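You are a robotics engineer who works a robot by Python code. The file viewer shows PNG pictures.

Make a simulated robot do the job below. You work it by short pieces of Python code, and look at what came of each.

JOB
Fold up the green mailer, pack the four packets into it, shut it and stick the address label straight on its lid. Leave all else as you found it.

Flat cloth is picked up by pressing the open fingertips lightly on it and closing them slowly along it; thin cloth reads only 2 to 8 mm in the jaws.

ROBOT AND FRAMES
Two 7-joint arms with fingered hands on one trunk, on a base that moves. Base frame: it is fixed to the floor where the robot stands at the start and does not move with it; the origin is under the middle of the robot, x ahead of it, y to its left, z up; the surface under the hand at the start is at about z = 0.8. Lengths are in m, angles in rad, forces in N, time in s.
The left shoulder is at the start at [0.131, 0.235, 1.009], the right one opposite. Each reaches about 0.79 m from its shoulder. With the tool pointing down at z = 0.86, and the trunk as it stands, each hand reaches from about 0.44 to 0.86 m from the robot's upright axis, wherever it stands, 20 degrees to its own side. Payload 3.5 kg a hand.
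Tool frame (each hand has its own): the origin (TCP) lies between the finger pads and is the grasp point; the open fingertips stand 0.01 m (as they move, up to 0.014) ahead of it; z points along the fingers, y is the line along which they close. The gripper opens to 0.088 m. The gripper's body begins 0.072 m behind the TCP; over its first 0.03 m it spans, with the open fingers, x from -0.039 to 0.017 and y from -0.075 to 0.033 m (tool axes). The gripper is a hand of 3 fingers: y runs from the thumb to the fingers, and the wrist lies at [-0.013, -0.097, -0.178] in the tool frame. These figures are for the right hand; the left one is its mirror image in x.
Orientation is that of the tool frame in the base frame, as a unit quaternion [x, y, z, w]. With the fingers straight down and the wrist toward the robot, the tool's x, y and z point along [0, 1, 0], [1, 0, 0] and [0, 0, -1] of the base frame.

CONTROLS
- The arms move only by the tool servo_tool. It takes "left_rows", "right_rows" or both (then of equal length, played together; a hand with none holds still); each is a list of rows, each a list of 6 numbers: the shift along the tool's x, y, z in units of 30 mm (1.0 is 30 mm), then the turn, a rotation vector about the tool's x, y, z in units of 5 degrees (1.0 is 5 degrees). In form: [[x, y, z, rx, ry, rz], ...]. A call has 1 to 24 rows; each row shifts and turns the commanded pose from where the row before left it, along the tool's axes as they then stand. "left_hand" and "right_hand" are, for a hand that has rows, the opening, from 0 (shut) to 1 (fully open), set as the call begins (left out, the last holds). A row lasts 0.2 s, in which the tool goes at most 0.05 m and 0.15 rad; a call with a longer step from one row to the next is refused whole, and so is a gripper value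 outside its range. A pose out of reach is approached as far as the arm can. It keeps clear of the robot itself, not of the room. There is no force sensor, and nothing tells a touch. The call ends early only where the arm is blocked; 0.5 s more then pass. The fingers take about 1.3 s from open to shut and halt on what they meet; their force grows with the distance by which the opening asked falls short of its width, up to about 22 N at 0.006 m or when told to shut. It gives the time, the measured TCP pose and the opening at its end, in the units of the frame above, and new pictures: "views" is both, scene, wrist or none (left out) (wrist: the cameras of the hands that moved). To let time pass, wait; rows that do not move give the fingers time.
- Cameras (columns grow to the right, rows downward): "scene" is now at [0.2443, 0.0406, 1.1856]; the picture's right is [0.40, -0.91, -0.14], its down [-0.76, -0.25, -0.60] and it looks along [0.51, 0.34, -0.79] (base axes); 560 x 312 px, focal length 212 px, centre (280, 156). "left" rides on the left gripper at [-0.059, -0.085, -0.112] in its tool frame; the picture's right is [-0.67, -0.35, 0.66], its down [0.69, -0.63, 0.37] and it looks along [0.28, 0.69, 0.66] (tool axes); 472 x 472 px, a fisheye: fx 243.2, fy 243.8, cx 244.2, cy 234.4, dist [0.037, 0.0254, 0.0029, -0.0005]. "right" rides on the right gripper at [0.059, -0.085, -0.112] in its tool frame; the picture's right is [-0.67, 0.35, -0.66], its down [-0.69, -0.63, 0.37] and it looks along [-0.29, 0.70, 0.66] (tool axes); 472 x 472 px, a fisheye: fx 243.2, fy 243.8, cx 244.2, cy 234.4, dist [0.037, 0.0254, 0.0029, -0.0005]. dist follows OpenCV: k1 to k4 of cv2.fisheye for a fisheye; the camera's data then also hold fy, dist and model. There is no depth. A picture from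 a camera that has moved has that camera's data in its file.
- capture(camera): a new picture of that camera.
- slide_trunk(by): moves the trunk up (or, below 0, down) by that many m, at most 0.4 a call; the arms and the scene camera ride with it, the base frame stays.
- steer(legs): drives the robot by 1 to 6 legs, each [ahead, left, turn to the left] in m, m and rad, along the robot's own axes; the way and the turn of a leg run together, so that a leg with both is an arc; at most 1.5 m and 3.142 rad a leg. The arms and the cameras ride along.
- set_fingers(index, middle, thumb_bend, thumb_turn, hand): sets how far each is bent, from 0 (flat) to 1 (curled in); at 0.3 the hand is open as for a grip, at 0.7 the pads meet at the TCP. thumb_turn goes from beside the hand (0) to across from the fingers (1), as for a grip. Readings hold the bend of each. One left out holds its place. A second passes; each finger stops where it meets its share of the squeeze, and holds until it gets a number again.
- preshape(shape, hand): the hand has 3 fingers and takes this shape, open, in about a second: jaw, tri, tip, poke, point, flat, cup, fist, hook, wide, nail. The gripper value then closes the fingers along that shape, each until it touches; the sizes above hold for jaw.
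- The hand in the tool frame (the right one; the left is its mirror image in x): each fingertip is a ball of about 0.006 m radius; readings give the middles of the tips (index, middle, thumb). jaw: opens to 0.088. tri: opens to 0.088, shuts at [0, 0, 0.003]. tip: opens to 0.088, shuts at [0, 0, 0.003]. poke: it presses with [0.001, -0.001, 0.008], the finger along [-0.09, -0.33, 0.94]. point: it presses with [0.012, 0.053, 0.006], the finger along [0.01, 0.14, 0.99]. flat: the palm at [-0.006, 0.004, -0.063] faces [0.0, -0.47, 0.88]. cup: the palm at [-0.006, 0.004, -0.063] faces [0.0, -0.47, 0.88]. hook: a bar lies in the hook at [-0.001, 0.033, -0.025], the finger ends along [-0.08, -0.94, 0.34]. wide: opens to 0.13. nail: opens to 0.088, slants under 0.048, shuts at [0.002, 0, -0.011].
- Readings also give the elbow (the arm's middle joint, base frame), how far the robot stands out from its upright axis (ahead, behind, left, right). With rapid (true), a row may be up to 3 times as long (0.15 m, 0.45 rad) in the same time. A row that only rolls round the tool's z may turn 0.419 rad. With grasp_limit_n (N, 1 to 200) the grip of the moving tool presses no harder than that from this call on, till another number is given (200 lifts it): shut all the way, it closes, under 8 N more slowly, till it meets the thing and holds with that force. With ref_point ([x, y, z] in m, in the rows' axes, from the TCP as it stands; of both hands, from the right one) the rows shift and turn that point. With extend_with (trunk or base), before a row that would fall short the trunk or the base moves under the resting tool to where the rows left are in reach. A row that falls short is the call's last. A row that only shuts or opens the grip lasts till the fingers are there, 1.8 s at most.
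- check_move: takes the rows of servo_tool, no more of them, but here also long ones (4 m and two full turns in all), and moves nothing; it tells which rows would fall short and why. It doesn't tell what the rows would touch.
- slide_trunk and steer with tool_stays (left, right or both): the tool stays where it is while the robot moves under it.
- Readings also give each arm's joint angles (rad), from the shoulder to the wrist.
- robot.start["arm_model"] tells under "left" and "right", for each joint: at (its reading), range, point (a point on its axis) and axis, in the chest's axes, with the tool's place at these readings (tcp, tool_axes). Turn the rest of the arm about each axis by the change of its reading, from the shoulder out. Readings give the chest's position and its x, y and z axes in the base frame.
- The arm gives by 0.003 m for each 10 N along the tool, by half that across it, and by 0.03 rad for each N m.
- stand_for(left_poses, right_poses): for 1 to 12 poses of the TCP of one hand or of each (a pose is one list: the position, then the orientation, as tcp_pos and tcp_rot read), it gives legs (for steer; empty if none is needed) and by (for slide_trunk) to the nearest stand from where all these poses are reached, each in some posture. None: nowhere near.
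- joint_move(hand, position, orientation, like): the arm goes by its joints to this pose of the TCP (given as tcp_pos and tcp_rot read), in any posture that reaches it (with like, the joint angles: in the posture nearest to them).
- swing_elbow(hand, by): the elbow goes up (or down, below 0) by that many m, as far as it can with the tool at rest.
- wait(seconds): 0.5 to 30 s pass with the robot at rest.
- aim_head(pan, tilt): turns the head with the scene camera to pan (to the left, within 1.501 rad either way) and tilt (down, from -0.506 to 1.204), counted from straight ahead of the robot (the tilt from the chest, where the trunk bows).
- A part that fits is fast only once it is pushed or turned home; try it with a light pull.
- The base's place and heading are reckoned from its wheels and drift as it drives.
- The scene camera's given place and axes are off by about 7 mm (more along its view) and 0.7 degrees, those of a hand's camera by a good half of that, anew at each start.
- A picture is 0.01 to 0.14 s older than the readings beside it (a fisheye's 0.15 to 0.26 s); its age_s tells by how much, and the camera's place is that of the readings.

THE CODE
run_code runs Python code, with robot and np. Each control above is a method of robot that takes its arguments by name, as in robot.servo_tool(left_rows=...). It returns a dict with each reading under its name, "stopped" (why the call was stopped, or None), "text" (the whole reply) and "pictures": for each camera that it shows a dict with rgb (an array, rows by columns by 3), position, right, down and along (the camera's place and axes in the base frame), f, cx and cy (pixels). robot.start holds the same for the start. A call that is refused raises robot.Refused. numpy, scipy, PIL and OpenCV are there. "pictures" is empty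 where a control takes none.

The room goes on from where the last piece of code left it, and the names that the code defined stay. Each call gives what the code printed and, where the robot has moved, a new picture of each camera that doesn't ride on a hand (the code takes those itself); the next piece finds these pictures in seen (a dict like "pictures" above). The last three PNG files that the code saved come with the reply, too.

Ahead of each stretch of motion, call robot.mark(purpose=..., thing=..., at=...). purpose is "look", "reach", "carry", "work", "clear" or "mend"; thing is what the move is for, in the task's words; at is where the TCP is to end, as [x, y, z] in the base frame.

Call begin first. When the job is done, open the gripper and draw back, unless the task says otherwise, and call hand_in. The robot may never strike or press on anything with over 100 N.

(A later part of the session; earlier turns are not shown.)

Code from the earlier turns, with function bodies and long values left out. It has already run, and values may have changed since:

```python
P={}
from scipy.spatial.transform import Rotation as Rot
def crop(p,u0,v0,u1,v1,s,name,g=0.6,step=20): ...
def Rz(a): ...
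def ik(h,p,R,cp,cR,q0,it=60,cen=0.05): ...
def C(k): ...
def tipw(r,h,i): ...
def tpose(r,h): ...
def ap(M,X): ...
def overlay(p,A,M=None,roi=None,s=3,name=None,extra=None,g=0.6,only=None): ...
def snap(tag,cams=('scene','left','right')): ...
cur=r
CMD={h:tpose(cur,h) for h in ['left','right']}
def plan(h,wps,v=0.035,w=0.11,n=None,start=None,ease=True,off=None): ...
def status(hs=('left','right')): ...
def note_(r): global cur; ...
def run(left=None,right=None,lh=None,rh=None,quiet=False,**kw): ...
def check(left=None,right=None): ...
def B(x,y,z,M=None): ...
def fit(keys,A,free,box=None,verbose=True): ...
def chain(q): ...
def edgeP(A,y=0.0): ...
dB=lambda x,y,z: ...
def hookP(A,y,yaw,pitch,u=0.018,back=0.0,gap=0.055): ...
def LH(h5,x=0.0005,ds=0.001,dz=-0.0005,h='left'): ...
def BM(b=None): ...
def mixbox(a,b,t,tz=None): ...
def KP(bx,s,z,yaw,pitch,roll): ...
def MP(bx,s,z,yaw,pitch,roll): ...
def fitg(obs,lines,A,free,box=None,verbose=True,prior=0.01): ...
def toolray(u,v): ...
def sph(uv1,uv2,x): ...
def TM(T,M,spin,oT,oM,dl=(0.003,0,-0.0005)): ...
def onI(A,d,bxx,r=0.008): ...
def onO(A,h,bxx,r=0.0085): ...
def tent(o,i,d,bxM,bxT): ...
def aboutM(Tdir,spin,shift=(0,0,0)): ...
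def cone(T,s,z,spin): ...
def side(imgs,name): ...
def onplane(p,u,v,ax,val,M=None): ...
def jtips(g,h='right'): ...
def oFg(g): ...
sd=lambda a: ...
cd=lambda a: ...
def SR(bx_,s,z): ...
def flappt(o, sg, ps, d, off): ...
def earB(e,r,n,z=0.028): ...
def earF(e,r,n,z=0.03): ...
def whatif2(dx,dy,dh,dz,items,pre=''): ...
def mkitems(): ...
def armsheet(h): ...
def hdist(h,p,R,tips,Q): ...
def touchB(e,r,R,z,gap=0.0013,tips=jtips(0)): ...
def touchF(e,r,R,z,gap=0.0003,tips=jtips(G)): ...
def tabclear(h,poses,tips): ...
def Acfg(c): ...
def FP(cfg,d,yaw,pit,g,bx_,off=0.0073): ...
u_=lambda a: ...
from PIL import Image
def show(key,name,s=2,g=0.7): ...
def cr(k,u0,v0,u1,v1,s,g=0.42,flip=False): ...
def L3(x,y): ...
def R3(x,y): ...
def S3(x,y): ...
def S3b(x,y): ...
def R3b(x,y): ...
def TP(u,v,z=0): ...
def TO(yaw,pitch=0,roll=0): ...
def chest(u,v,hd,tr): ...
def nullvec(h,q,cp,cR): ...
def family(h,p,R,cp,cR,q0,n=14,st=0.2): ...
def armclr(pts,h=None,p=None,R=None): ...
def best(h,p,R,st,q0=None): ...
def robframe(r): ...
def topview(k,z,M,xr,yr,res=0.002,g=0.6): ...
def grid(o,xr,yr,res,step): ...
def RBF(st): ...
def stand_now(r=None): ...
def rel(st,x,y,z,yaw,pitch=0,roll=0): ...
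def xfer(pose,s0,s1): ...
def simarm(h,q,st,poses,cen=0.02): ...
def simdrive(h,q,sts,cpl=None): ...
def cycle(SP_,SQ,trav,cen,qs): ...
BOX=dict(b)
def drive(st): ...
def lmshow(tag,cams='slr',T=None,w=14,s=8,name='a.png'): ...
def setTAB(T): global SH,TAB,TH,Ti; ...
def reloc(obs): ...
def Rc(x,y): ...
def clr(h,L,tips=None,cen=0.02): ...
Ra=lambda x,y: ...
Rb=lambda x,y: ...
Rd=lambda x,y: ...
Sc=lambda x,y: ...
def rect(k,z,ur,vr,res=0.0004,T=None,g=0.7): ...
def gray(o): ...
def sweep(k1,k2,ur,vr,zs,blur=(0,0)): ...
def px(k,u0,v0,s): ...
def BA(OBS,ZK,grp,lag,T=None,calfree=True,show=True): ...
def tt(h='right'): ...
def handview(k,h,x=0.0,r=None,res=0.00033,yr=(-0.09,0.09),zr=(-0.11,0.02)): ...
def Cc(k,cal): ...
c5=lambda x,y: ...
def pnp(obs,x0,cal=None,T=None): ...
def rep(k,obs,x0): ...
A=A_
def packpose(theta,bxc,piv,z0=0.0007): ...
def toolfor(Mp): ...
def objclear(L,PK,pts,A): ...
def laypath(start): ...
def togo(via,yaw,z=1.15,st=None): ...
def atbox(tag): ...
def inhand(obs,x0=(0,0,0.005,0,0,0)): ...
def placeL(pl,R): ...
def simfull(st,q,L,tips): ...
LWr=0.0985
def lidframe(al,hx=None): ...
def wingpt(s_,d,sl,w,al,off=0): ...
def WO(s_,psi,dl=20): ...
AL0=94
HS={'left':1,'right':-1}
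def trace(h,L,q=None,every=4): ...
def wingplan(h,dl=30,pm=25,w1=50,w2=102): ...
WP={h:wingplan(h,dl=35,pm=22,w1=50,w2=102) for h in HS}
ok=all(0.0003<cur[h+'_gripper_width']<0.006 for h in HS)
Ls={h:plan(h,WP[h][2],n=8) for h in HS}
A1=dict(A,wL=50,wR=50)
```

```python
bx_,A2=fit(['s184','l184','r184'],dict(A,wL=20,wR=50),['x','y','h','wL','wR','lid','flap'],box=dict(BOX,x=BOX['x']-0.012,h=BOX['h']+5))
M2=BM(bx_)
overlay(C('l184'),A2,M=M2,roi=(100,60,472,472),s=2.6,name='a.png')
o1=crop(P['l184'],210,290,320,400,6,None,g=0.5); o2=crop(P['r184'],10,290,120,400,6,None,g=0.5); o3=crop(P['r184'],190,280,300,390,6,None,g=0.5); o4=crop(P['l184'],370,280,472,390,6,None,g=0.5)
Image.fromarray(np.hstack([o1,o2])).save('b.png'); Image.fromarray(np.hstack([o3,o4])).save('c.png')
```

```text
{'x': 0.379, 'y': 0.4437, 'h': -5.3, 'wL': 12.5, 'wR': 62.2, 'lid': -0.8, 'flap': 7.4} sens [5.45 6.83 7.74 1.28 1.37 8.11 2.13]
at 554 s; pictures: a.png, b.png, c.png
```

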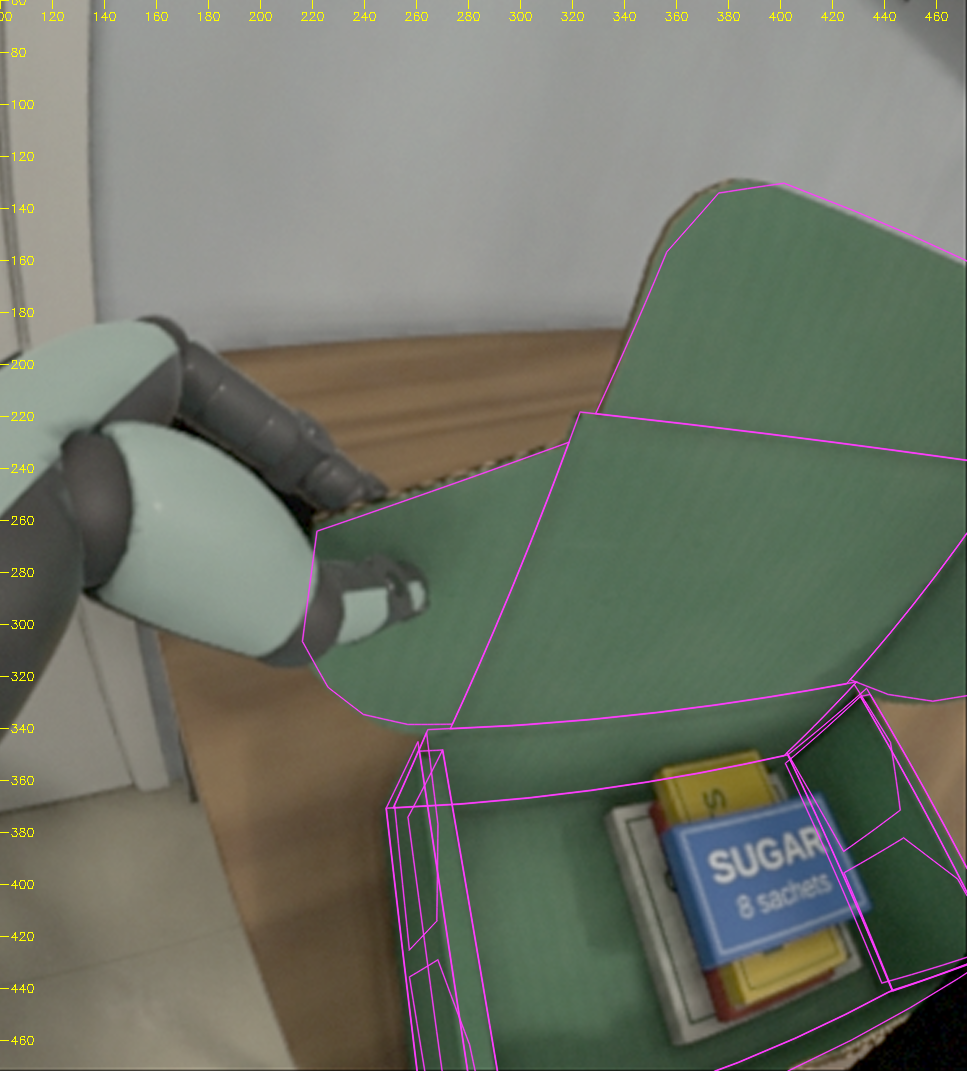

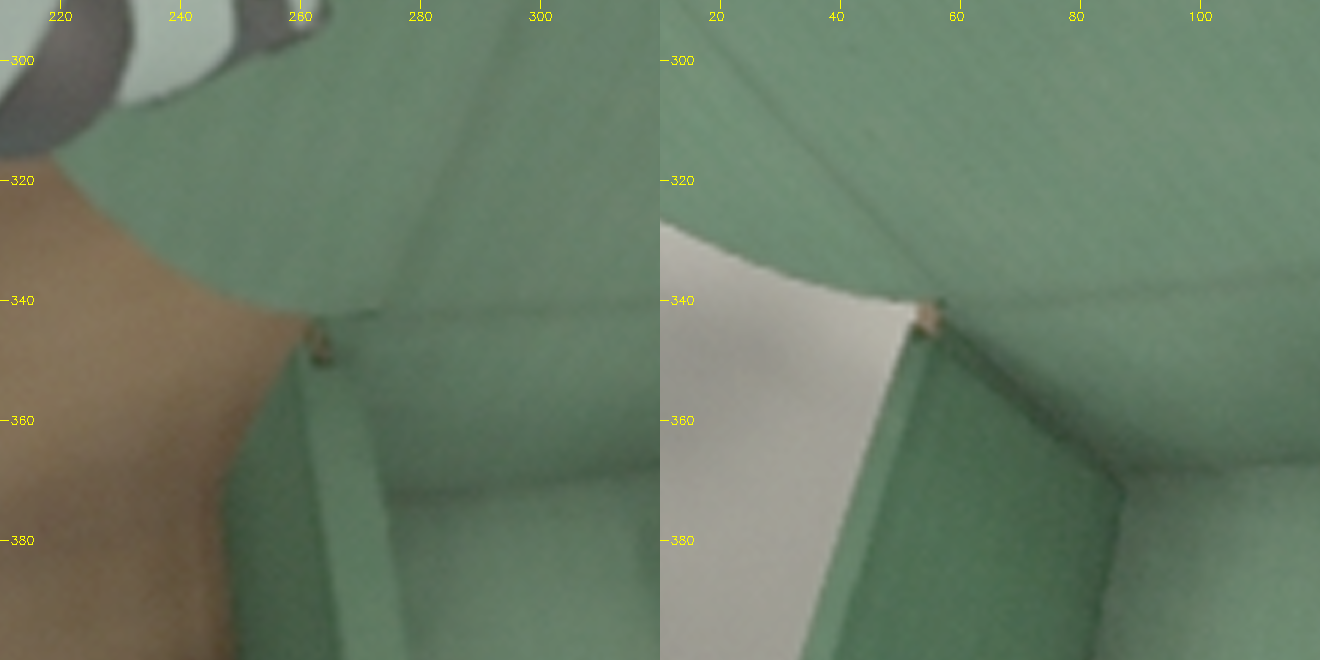

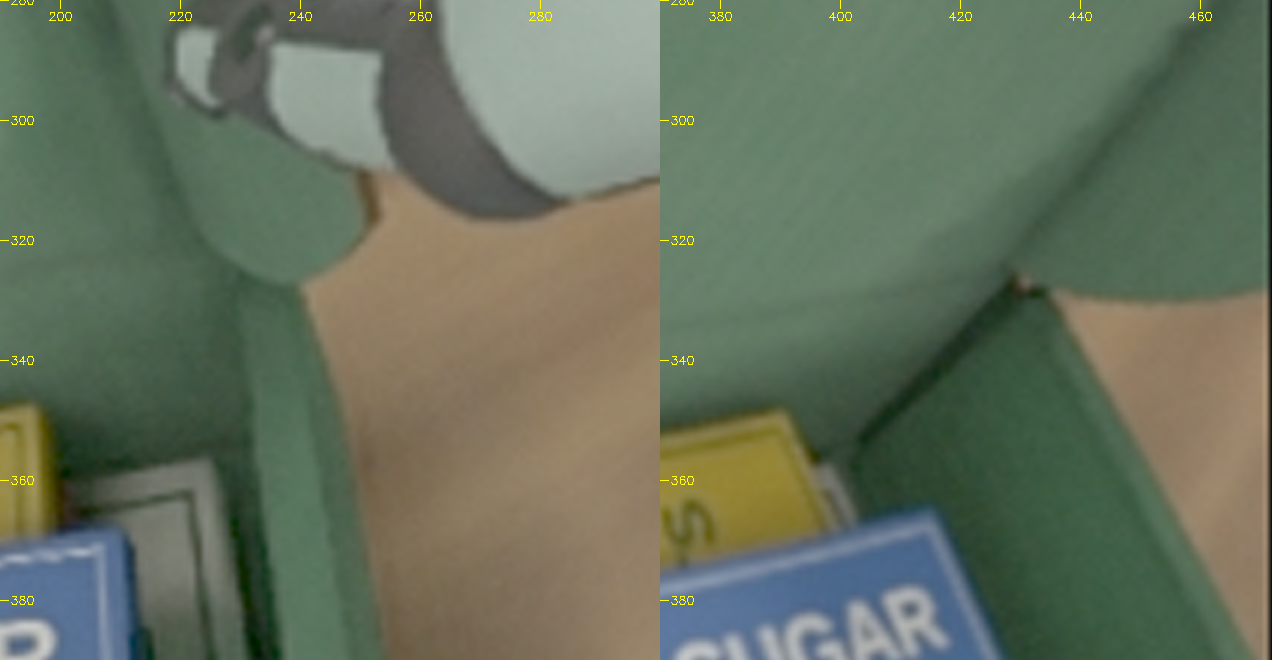

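```python
cp_=np.array(cur['chest position']); cR_=np.array(cur['chest axes']).T
print(cur['left_elbow'] if 'left_elbow' in cur else [k for k in cur if 'elbow' in k])
for dl in [35,50]:
  for dx in [0,0.03]:
    q=np.array(cur['left_joint angles']); row=[]
    for psi in range(25,91,5):
        q,e,m,pts=ik('left',B(0.04+dx,0.125,0.15),WO(1,psi,dl),cp_,cR_,q,it=30,cen=0.03)
        if psi%15==0: row.append((psi,round(e,3),round(m,2),q.round(1).tolist()))
    print(dl,dx); [print('   ',r) for r in row]
```

```text
[0.2654, 0.9631, 1.1517]
35 0
    (30, np.float64(0.0), np.float64(0.43), [0.5, 0.7, -0.5, 2.1, 0.6, -1.2, 2.2])
    (45, np.float64(0.0), np.float64(0.41), [0.3, 0.1, -0.3, 2.1, 0.2, -1.5, 1.9])
    (60, np.float64(0.0), np.float64(0.34), [0.3, -0.1, -0.3, 2.1, -0.1, -1.6, 2.1])
    (75, np.float64(0.0), np.float64(0.21), [0.4, -0.2, -0.3, 1.9, -0.4, -1.7, 2.4])
    (90, np.float64(0.0), np.float64(0.09), [0.5, -0.3, -0.3, 1.8, -0.6, -1.9, 2.6])
35 0.03
    (30, np.float64(0.0), np.float64(0.54), [0.6, 0.7, -0.5, 2.0, 0.6, -1.2, 2.1])
    (45, np.float64(0.0), np.float64(0.52), [0.4, 0.1, -0.2, 2.0, 0.3, -1.4, 1.9])
    (60, np.float64(0.0), np.float64(0.35), [0.4, -0.1, -0.3, 2.0, -0.1, -1.5, 2.1])
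    (75, np.float64(0.0), np.float64(0.22), [0.5, -0.2, -0.3, 1.8, -0.4, -1.7, 2.4])
    (90, np.float64(0.0), np.float64(0.1), [0.6, -0.3, -0.2, 1.7, -0.6, -1.8, 2.6])
50 0
    (30, np.float64(0.0), np.float64(0.43), [0.8, 0.8, -0.7, 2.1, 0.8, -1.5, 2.4])
    (45, np.float64(0.0), np.float64(0.45), [0.5, 0.1, -0.3, 2.1, 0.4, -1.9, 2.0])
    (60, np.float64(0.0), np.float64(0.29), [0.5, -0.1, -0.3, 2.0, 0.1, -2.0, 2.1])
    (75, np.float64(0.0), np.float64(0.15), [0.5, -0.3, -0.2, 1.9, -0.2, -2.0, 2.3])
    (90, np.float64(0.0), np.float64(0.03), [0.6, -0.4, -0.2, 1.7, -0.4, -2.1, 2.5])
50 0.03
    (30, np.float64(0.0), np.float64(0.55), [0.9, 0.8, -0.8, 2.0, 0.8, -1.4, 2.3])
    (45, np.float64(0.0), np.float64(0.56), [0.6, 0.2, -0.3, 1.9, 0.4, -1.8, 2.0])
    (60, np.float64(0.0), np.float64(0.31), [0.6, -0.1, -0.2, 1.9, 0.1, -1.9, 2.1])
    (75, np.float64(0.0), np.float64(0.17), [0.6, -0.2, -0.2, 1.8, -0.2, -2.0, 2.3])
    (90, np.float64(0.0), np.float64(0.05), [0.7, -0.4, -0.1, 1.6, -0.4, -2.1, 2.5])
at 554 s; pictures: none, as the robot has not moved
```

```python
BOX0=dict(BOX); M0=BM(BOX0); Mi0=np.linalg.inv(M0)
Hl=np.array([lidframe(AL0)[0][0]+0.08*(-cd(AL0)),0,0.066+0.08*sd(AL0)])
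tipc={h:CMD[h][0]+CMD[h][1]@np.array([0,0,0.003]) for h in HS}
tipm={h:tpose(cur,h)[0]+tpose(cur,h)[1]@np.array([0,0,0.003]) for h in HS}
for h in HS:
    q=ap(np.linalg.inv(M2),tipm[h])-Hl-np.array([0,HS[h]*LWr,0]); print(h,q.round(4),'d',np.hypot(q[0],q[1]).round(4),'w',np.degrees(np.arctan2(-q[0],HS[h]*q[1])).round(1))
c_now=ap(Mi0,ap(M2,Hl)); print('lid centre in old frame',c_now.round(4))
def state(c,th,wL,wR,pL,pR,dL=0.043,dR=0.043,z=None):
    out={}
    for h,w,ps,d in [('left',wL,pL,dL),('right',wR,pR,dR)]:
        s_=HS[h]; v=np.array([-d*sd(w),s_*(LWr+d*cd(w)),0]); p=np.array(c)+Rz(th)@v
        R=WO(s_,ps,35); p=ap(M0,p); p[2]=tipc[h][2] if z is None else z
        out[h]=(p-R@np.array([0,0,0.003]),R)
    return out
s0=state(c_now,6.8,12.5,62.2,22,22)
for h in HS: print(h,((Mi0[:3,:3]@(s0[h][0]-CMD[h][0]))*1000).round(1))
```

```text
left [-0.0062  0.0348  0.0026] d 0.0354 w 10.1
right [-0.0367 -0.0235  0.0017] d 0.0436 w 57.3
lid centre in old frame [ 0.063  -0.004   0.1458]
left [-4.6  8.2  0. ]
right [-2.5 -0.1  0. ]
at 554 s; pictures: none, as the robot has not moved
```

```python
s0=state(c_now,6.8,11,60,22,22,0.038,0.043); dlt={h:CMD[h][0]-s0[h][0] for h in HS}
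print({h:(Mi0[:3,:3]@dlt[h]*1000).round(1) for h in HS})
W_={h:[] for h in HS}
for t in np.linspace(0,1,7)[1:]:
    tp=min(1,t*1.4)
    s1=state(c_now+np.array([0.012,0,0])*t,6.8-10*t,11+(52-11)*t**1.3,60,22+(46-22)*tp,22+4*t,0.038,0.043)
    for h in HS: W_[h].append((s1[h][0]+dlt[h]*(1-0.5*t),s1[h][1]))
Ls={h:plan(h,W_[h],n=9) for h in HS}
check(Ls['left'],Ls['right']); trace('left',Ls['left'],every=2)
for h in HS: print(h,[(ap(Mi0,p)*1000).round(0).tolist() for p,R in Ls[h][::2]])
```

```text
{'left': array([ 2. , -3.8,  0. ]), 'right': array([1.5, 1.4, 0. ])}
left every row is in reach
left fingertips at the last pose, as now bent (base frame): [[0.473, 0.557, 0.953], [0.47, 0.562, 0.943], [0.463, 0.555, 0.95]]
right every row is in reach
right fingertips at the last pose, as now bent (base frame): [[0.405, 0.328, 0.954], [0.397, 0.324, 0.943], [0.393, 0.335, 0.952]]
    ([1.1, 1.2, -1.3, 2.1, 0.4, -0.9, 2.8], np.float64(0.0), [-0.24, 0.47, 0.32])
    ([0.8, 1.0, -1.0, 2.1, 0.5, -1.1, 2.7], np.float64(0.0), [-0.25, 0.46, 0.26])
    ([0.7, 0.8, -0.7, 2.1, 0.5, -1.3, 2.6], np.float64(0.0), [-0.27, 0.44, 0.2])
    ([0.5, 0.6, -0.6, 2.1, 0.4, -1.5, 2.5], np.float64(0.0), [-0.29, 0.38, 0.14])
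    ([0.5, 0.4, -0.5, 2.1, 0.3, -1.6, 2.3], np.float64(0.0), [-0.31, 0.34, 0.11])
    ([0.5, 0.4, -0.5, 2.1, 0.3, -1.6, 2.3], np.float64(0.0), [-0.31, 0.34, 0.11])
left [[42.0, 128.0, 150.0], [45.0, 128.0, 150.0], [47.0, 127.0, 150.0], [48.0, 126.0, 150.0], [51.0, 119.0, 150.0]]
right [[40.0, -128.0, 150.0], [38.0, -127.0, 150.0], [35.0, -126.0, 150.0], [32.0, -124.0, 150.0], [31.0, -123.0, 150.0]]
at 554 s; pictures: scene
```

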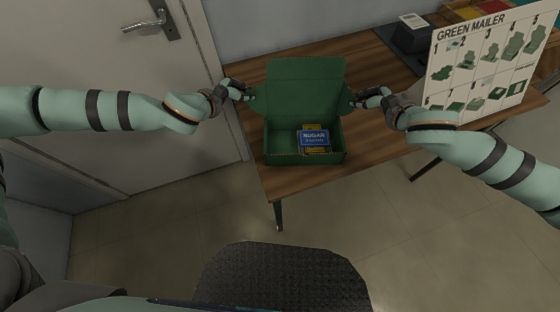

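```python
robot.mark(purpose='work',thing='the left lid wing of the green mailer',at=Ls['left'][-1][0].round(3).tolist())
run(Ls['left']+Ls['left'][-1:],Ls['right']+Ls['right'][-1:])
print(cur['left_joint angles'],cur['right_joint angles'])
snap('185')
bx_,A2=fit(['s185','l185','r185'],dict(A,wL=40,wR=62),['x','y','h','wL','wR','lid','flap'],box=dict(BOX,h=BOX['h']-2))
M2=BM(bx_)
overlay(C('s185'),A2,M=M2,roi=(200,30,420,180),s=6,name='a.png'); overlay(C('l185'),A2,M=M2,roi=(100,60,472,472),s=2.6,name='b.png'); overlay(C('r185'),A2,M=M2,roi=(0,60,372,472),s=2.6,name='c.png')
```

```text
left tcp(box) [ 49.2 119.5 149.8] err mm [-2.   0.3 -0. ] deg [ 0.5 -0.2  0.2] w 0.0 bend [0.7, 0.71, 0.7, 1.0] 
   tips(box) [[57.8, 118.7, 152.4], [50.2, 124.9, 140.2], [46.7, 112.6, 148.6]]
right tcp(box) [  29.7 -126.5  150.1] err mm [-1.1 -3.3  0.3] deg [-0.1 -0.2 -0.4] w 0.001 bend [0.7, 0.71, 0.67, 1.0] 
   tips(box) [[37.5, -124.6, 152.2], [29.4, -130.1, 140.4], [23.7, -120.9, 149.9]]
[0.871, 0.841, -0.986, 2.11, 0.513, -1.634, 3.002] [0.644, 1.005, -0.742, 2.135, 0.532, -1.023, 2.414]
{'x': 0.3889, 'y': 0.4548, 'h': -15.2, 'wL': 62.3, 'wR': 61.4, 'lid': -3.1, 'flap': 17.7} sens [4.84 7.85 8.66 1.37 1.34 5.74 2.14]
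at 557 s; pictures: scene, a.png, b.png, c.png
```

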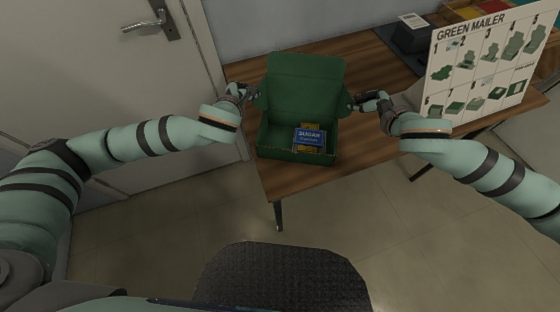

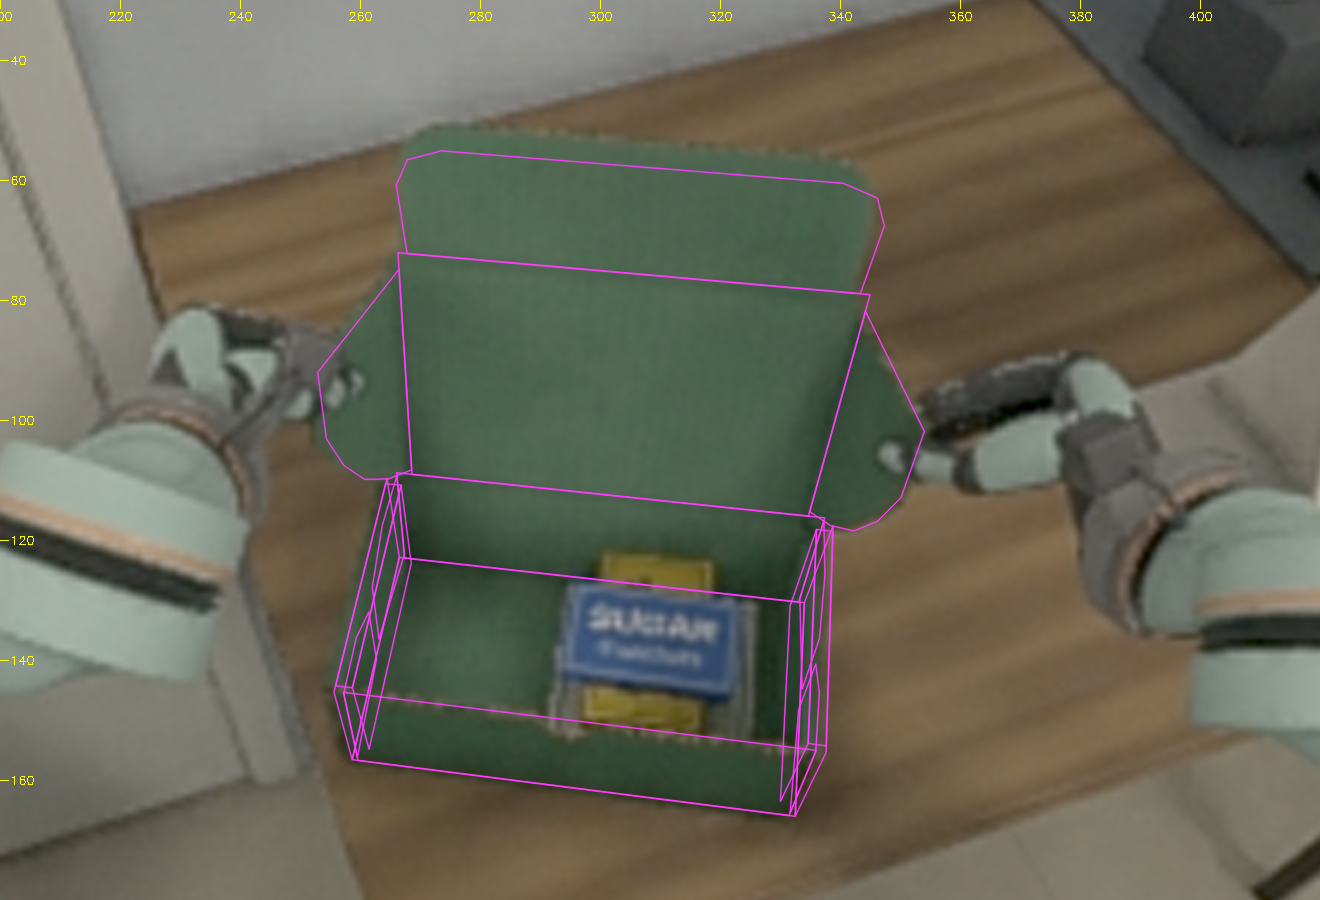

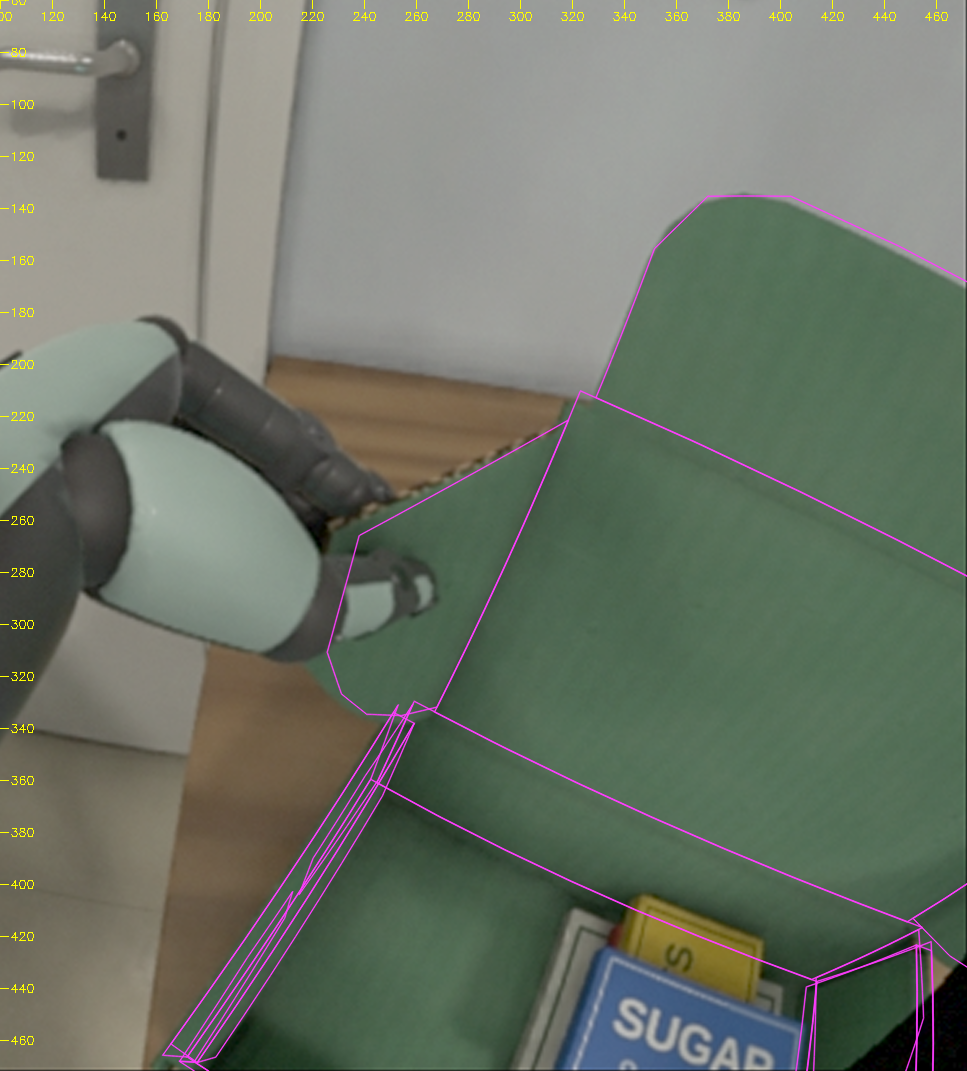

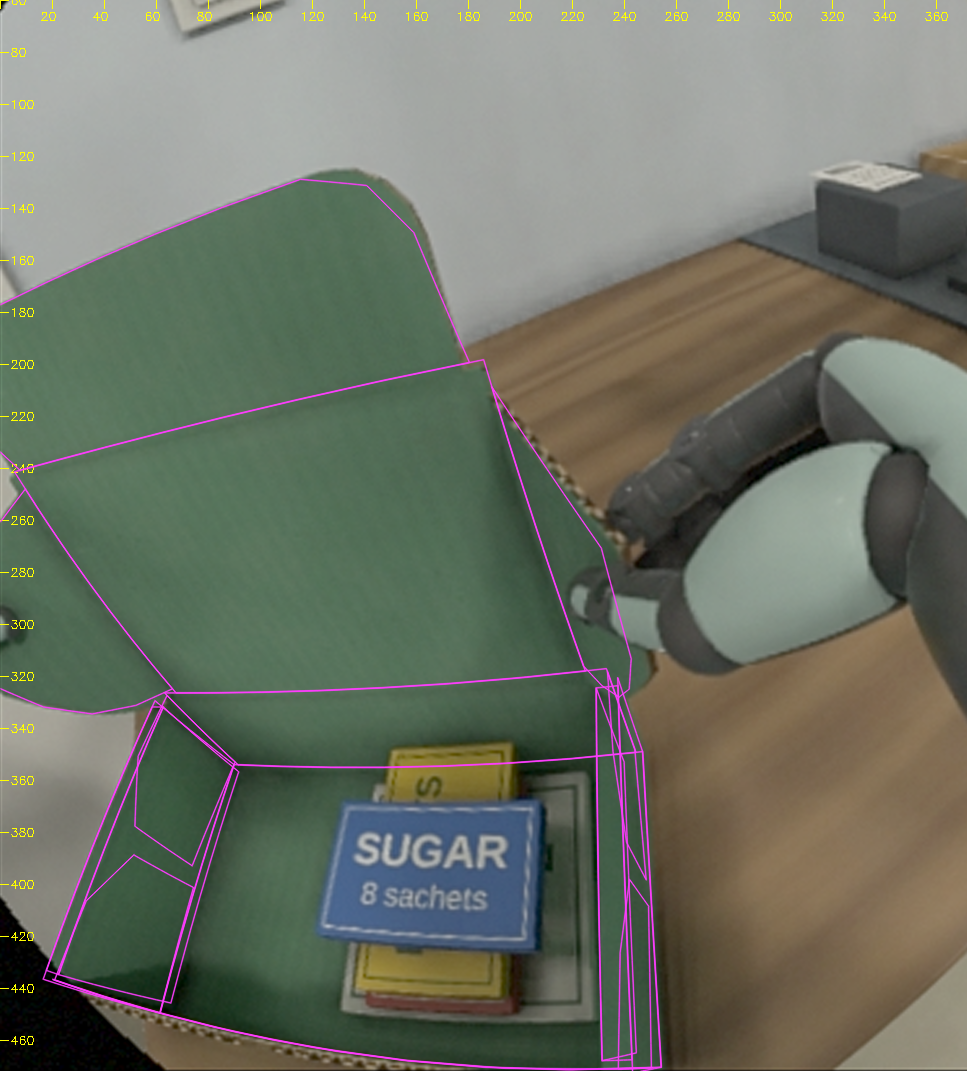

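```python
bx_,A2=fit(['s185','l185','r185'],dict(A,wL=55,wR=57,flap=7,lid=-1),['x','y','h','lid'],box=bx_)
BOX.update(bx_); A=A2; M1=BM(); Mi1=np.linalg.inv(M1)
AL0=180-A['B']-A['lid']; print(BOX,AL0)
def inwing(h,X,al=None):
    H,el,ni=lidframe(AL0 if al is None else al); q=ap(np.linalg.inv(BM()),X)-H; s=q@el; a=HS[h]*q[1]-LWr; b=q@ni
    return s,np.hypot(a,b),np.degrees(np.arctan2(b,a))
for h in HS:
    for i in range(3): print(h,i,np.round(inwing(h,tipw(cur,h,i)),4))
    print(h,'tcp',np.round(inwing(h,tpose(cur,h)[0]+tpose(cur,h)[1]@np.array([0,0,0.003])),4))
    print(cur[h+'_fingertips'])
overlay(C('s185'),A,roi=(200,30,420,180),s=6,name='a.png'); overlay(C('l185'),A,roi=(100,60,472,472),s=2.6,name='b.png'); overlay(C('r185'),A,roi=(0,60,372,472),s=2.6,name='c.png')
```

```text
{'x': 0.3888, 'y': 0.4546, 'h': -15.2, 'lid': -0.5} sens [4.82 7.92 8.65 5.63]
{'x': 0.3888354473763007, 'y': 0.4546191097521495, 'z': 0.802, 'h': -15.235078359854777, 'rx': 0, 'ry': 0} 94.52992480016094
left 0 [8.51000e-02 3.15000e-02 4.15325e+01]
left 1 [7.22000e-02 4.04000e-02 4.34574e+01]
left 2 [8.04000e-02 3.55000e-02 6.16286e+01]
left tcp [8.02000e-02 3.52000e-02 5.08637e+01]
[[-0.006, 0.0055, 0.004], [0.0096, 0.0046, 0.0031], [-0.0008, -0.0066, 0.0031]]
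right 0 [8.43000e-02 3.64000e-02 4.98273e+01]
right 1 [7.19000e-02 4.55000e-02 4.96642e+01]
right 2 [8.0900e-02 4.6400e-02 6.3636e+01]
right tcp [7.99000e-02 4.16000e-02 5.54655e+01]
[[0.0047, 0.0062, 0.0031], [-0.0099, 0.0013, 0.0028], [0.0012, -0.0078, 0.002]]
at 557 s; pictures: a.png, b.png, c.png
```

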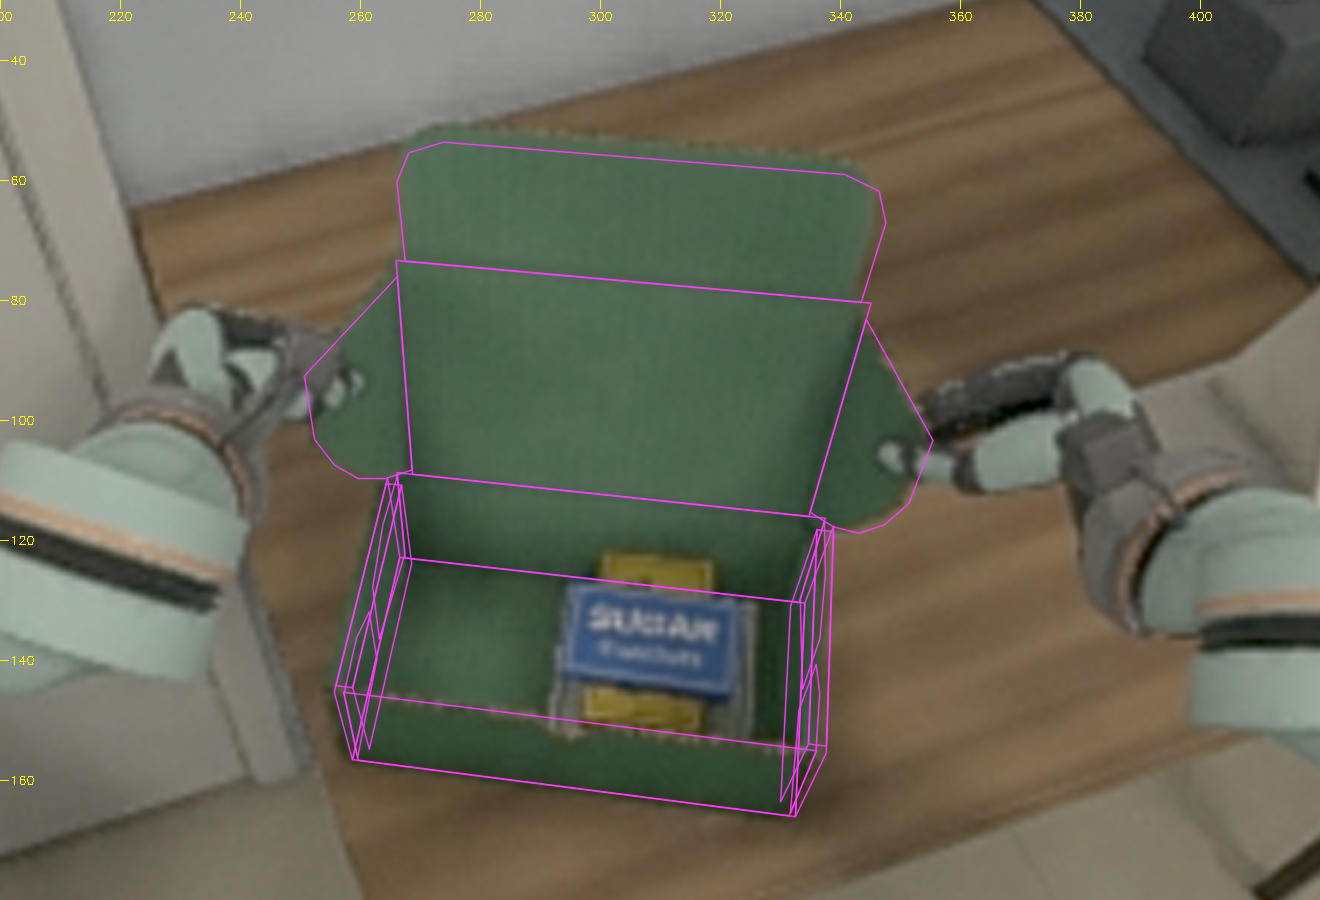

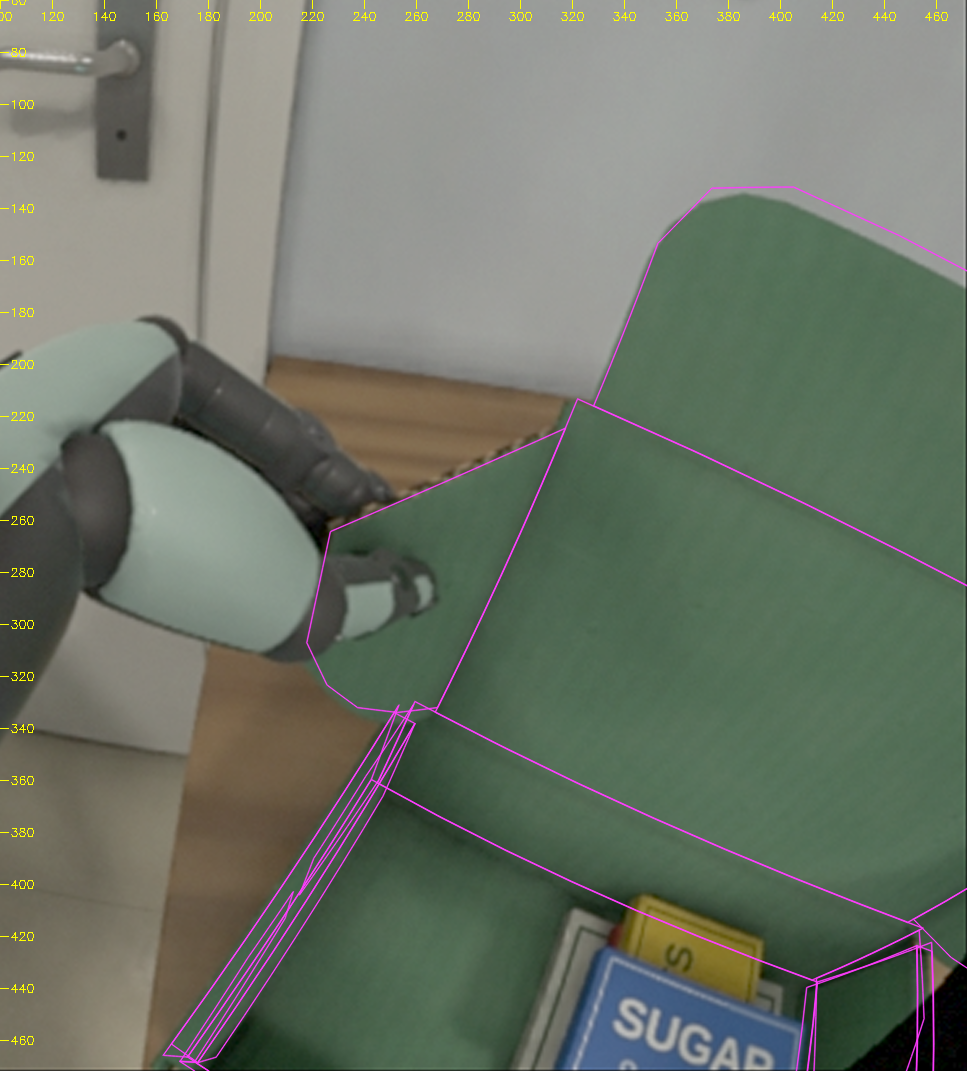

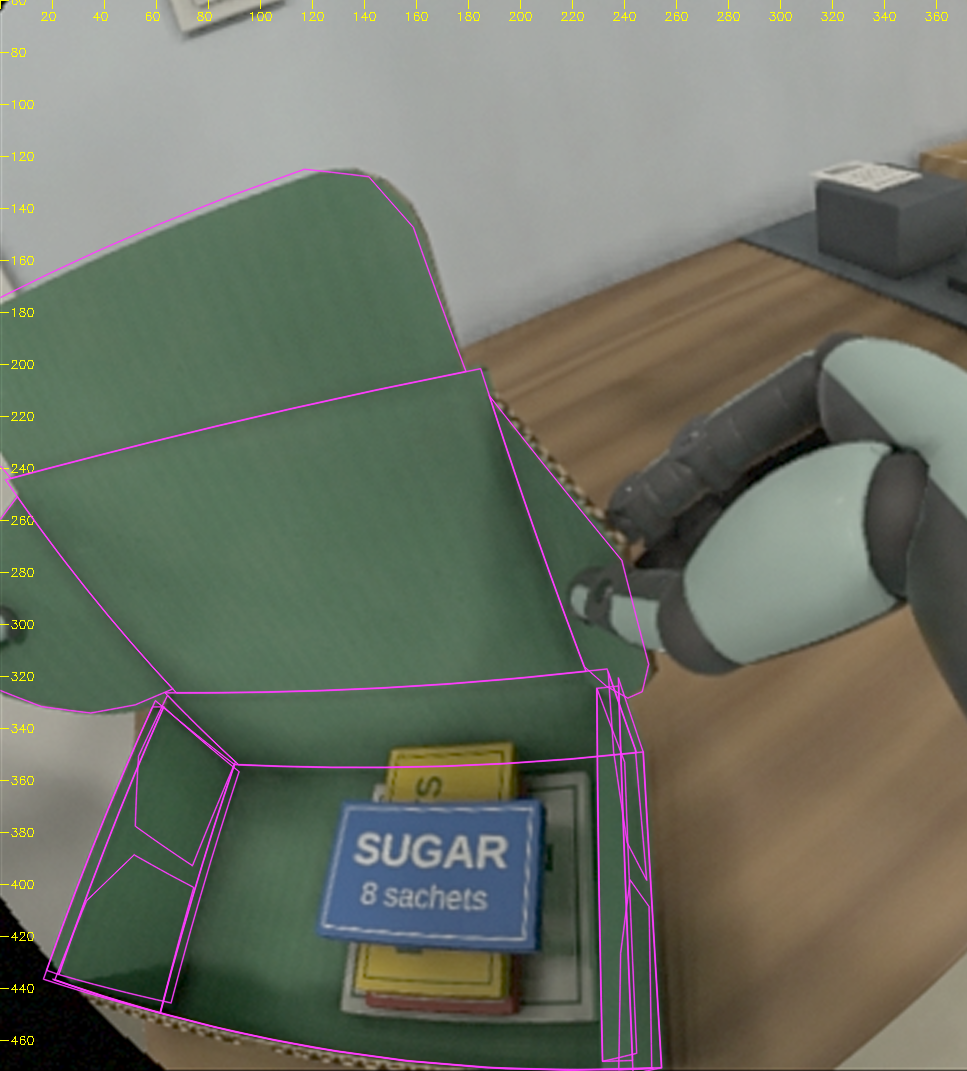

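```python
def wpose(h,d,sl,w,al,psi,pt,off=0.0,dl=35):
    R=WO(HS[h],psi,dl); return (B(*wingpt(HS[h],d,sl,w,al,off))-R@np.array(pt),R)
t3=np.array([0,0,0.003])
st_={'left':(0.0352,50.9,49.1,41),'right':(0.0416,55.5,22.9,31)}
W_={}
for h,(d,w0,p0,p1) in st_.items():
    a=wpose(h,d,0.080,w0,AL0,p0,t3); dl_=CMD[h][0]-a[0]; print(h,(Mi1[:3,:3]@dl_*1000).round(1),np.degrees(Rot.from_matrix(a[1].T@CMD[h][1]).magnitude()).round(1))
    W_[h]=[]
    for t in (1/3,2/3,1):
        p,R=wpose(h,d,0.080,w0+(68-w0)*t,AL0,p0+(p1-p0)*t,t3); W_[h].append((p+dl_,R))
Ls={h:plan(h,W_[h],n=4) for h in HS}
robot.mark(purpose='work',thing='the lid wings of the green mailer',at=Ls['right'][-1][0].round(3).tolist())
run(Ls['left'],Ls['right'])
for h in ('right','left'): note_(robot.set_fingers(thumb_bend=0.33,hand=h))
status(); print(cur['left_joint angles'],cur['right_joint angles'])
snap('186')
bx_,A2=fit(['s186','l186','r186'],dict(A,wL=68,wR=68),['x','y','h','lid','wL','wR'])
M2=BM(bx_)
overlay(C('s186'),A2,M=M2,roi=(200,30,420,180),s=6,name='a.png'); overlay(C('l186'),A2,M=M2,roi=(100,60,472,472),s=2.6,name='b.png'); overlay(C('r186'),A2,M=M2,roi=(0,60,372,472),s=2.6,name='c.png')
```

```text
left [ 2.  -0.2  0.2] 0.0
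right [ 1.   3.3 -0.4] 0.0
left tcp(box) [ 42.4 117.4 151.5] err mm [-0.8  4.1  1.3] deg [ 0.5 -0.1  0.6] w 0.0 bend [0.67, 0.71, 0.69, 1.0] 
   tips(box) [[51.0, 117.6, 152.9], [43.9, 122.8, 141.9], [40.1, 111.1, 152.5]]
right tcp(box) [  37.3 -117.7  150.1] err mm [ 0.7 -4.8 -0.1] deg [-0.1 -0.2 -0.6] w 0.001 bend [0.7, 0.71, 0.67, 1.0] 
   tips(box) [[45.7, -115.8, 151.8], [36.7, -121.2, 140.4], [30.7, -110.4, 149.8]]
left tcp(box) [ 41.4 113.5 150.7] err mm [-1.8  0.2  0.5] deg [ 0.1  0.1 -0.1] w 0.0354 bend [0.65, 0.71, 0.35, 1.0] 
   tips(box) [[52.4, 113.4, 152.0], [42.6, 117.6, 141.6], [9.5, 86.0, 145.5]]
right tcp(box) [  34.7 -115.3  150.4] err mm [-1.9 -2.4  0.2] deg [ 0.1 -0.  -0.1] w 0.0367 bend [0.68, 0.71, 0.33, 1.0] 
   tips(box) [[43.0, -113.4, 152.1], [34.0, -118.8, 140.7], [-3.7, -91.7, 145.5]]
[0.808, 0.86, -0.911, 2.115, 0.485, -1.421, 2.787] [0.618, 0.885, -0.721, 2.183, 0.489, -1.299, 2.559]
{'x': 0.3901, 'y': 0.4481, 'h': -14.2, 'lid': 1.4, 'wL': 64.0, 'wR': 96.1} sens [4.08 7.28 7.63 4.29 1.1  0.31]
at 560 s; pictures: scene, a.png, b.png, c.png
```

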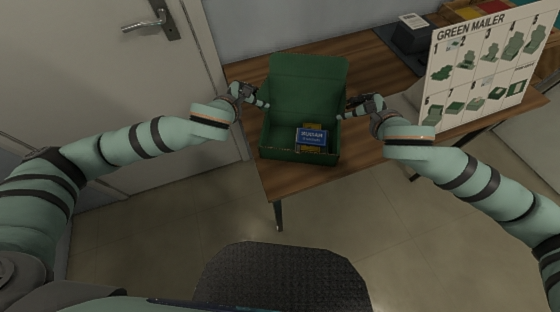

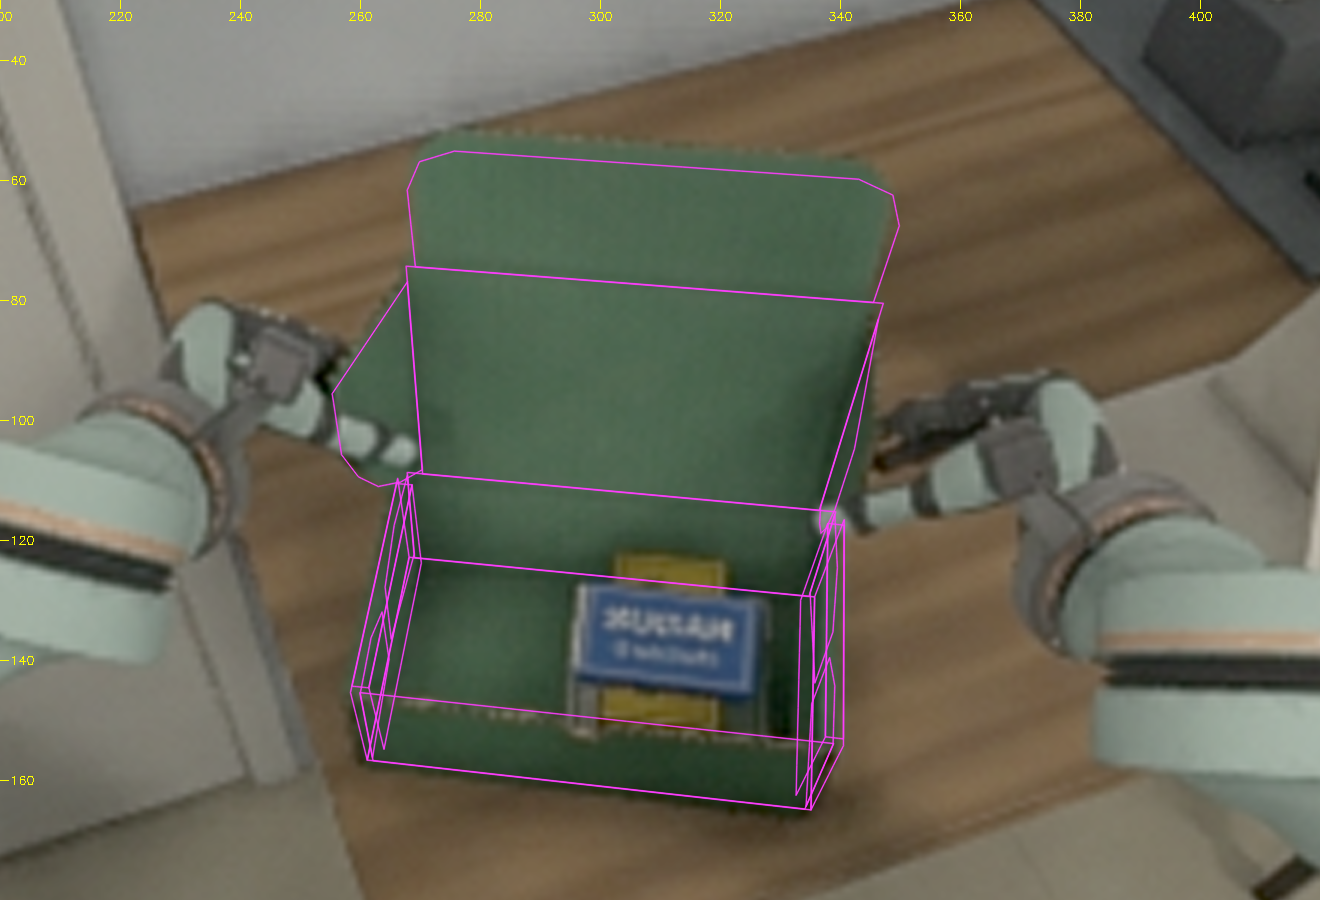

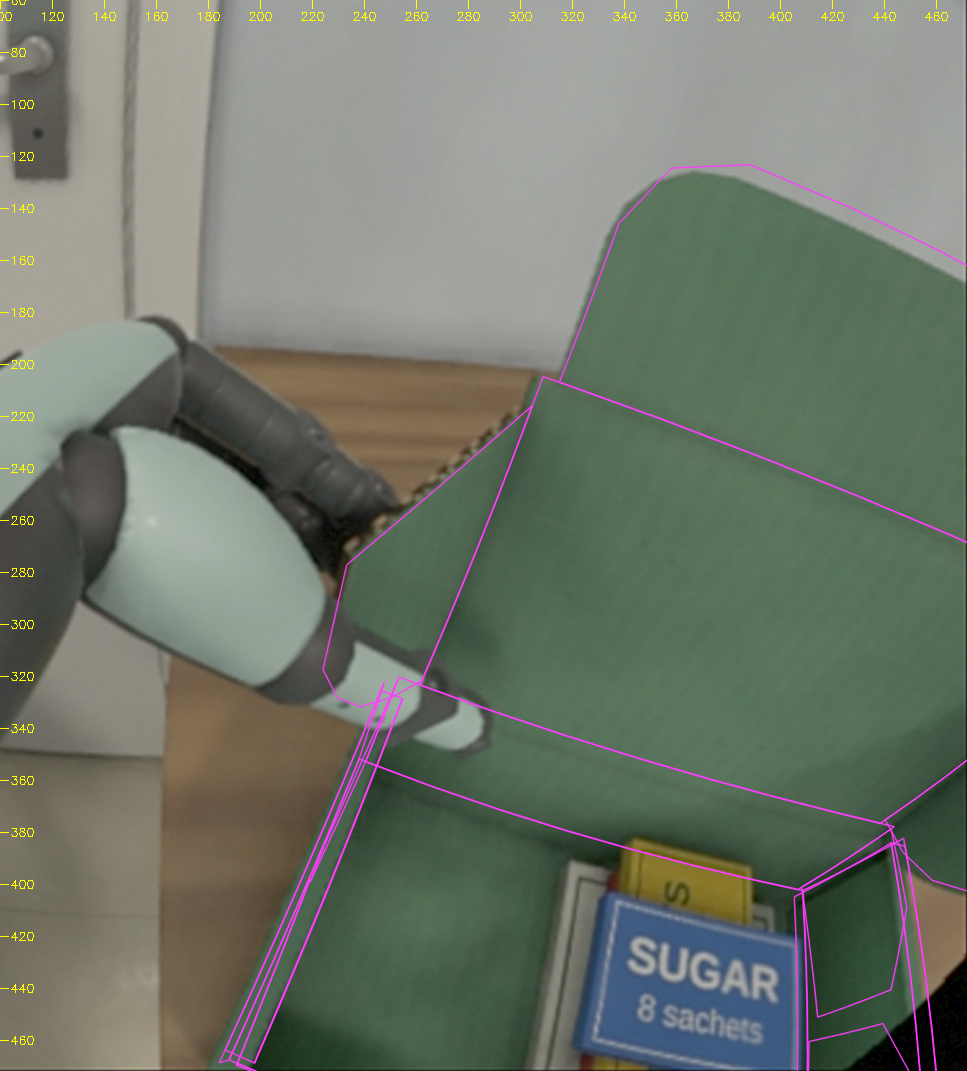

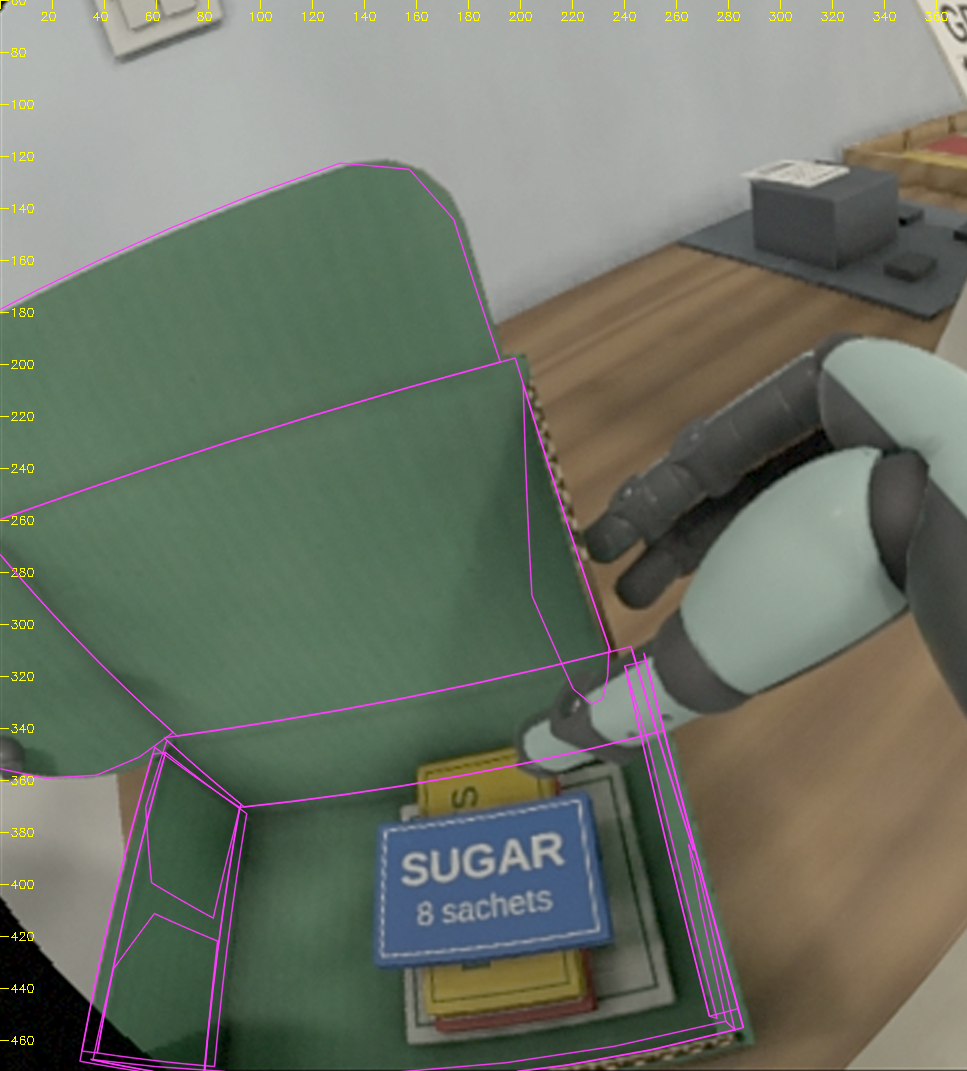

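```python
bx_,A2=fit(['s186','l186','r186'],dict(A,wL=64,wR=84,flap=7),['x','y','h','lid','wL'],box=bx_)
BOX.update(bx_); A=A2; AL0=180-A['B']-A['lid']; print(AL0)
def wingang(h,X,al=None,off=0.0065):
    s,r,a=inwing(h,X,al); return round(s,4),round(np.sqrt(r*r-off*off),4),round(a+np.degrees(np.arcsin(off/r)),1)
for h in HS:
    print(h,[wingang(h,tipw(cur,h,i)) for i in range(2)])
o=overlay(C('r186'),A,roi=(150,160,310,400),s=5); o2=overlay(C('l186'),A,roi=(190,160,350,400),s=5)
Image.fromarray(np.hstack([o2,o])).save('a.png')
```

```text
{'x': 0.3903, 'y': 0.4483, 'h': -14.3, 'lid': 1.6, 'wL': 64.1} sens [4.2  7.3  7.6  4.44 1.08]
92.362023650974
left [(np.float64(0.0852), np.float64(0.0284), np.float64(60.1)), (np.float64(0.0744), np.float64(0.0384), np.float64(61.3))]
right [(np.float64(0.0848), np.float64(0.0351), np.float64(84.6)), (np.float64(0.073), np.float64(0.045), np.float64(78.8))]
at 560 s; pictures: a.png
```

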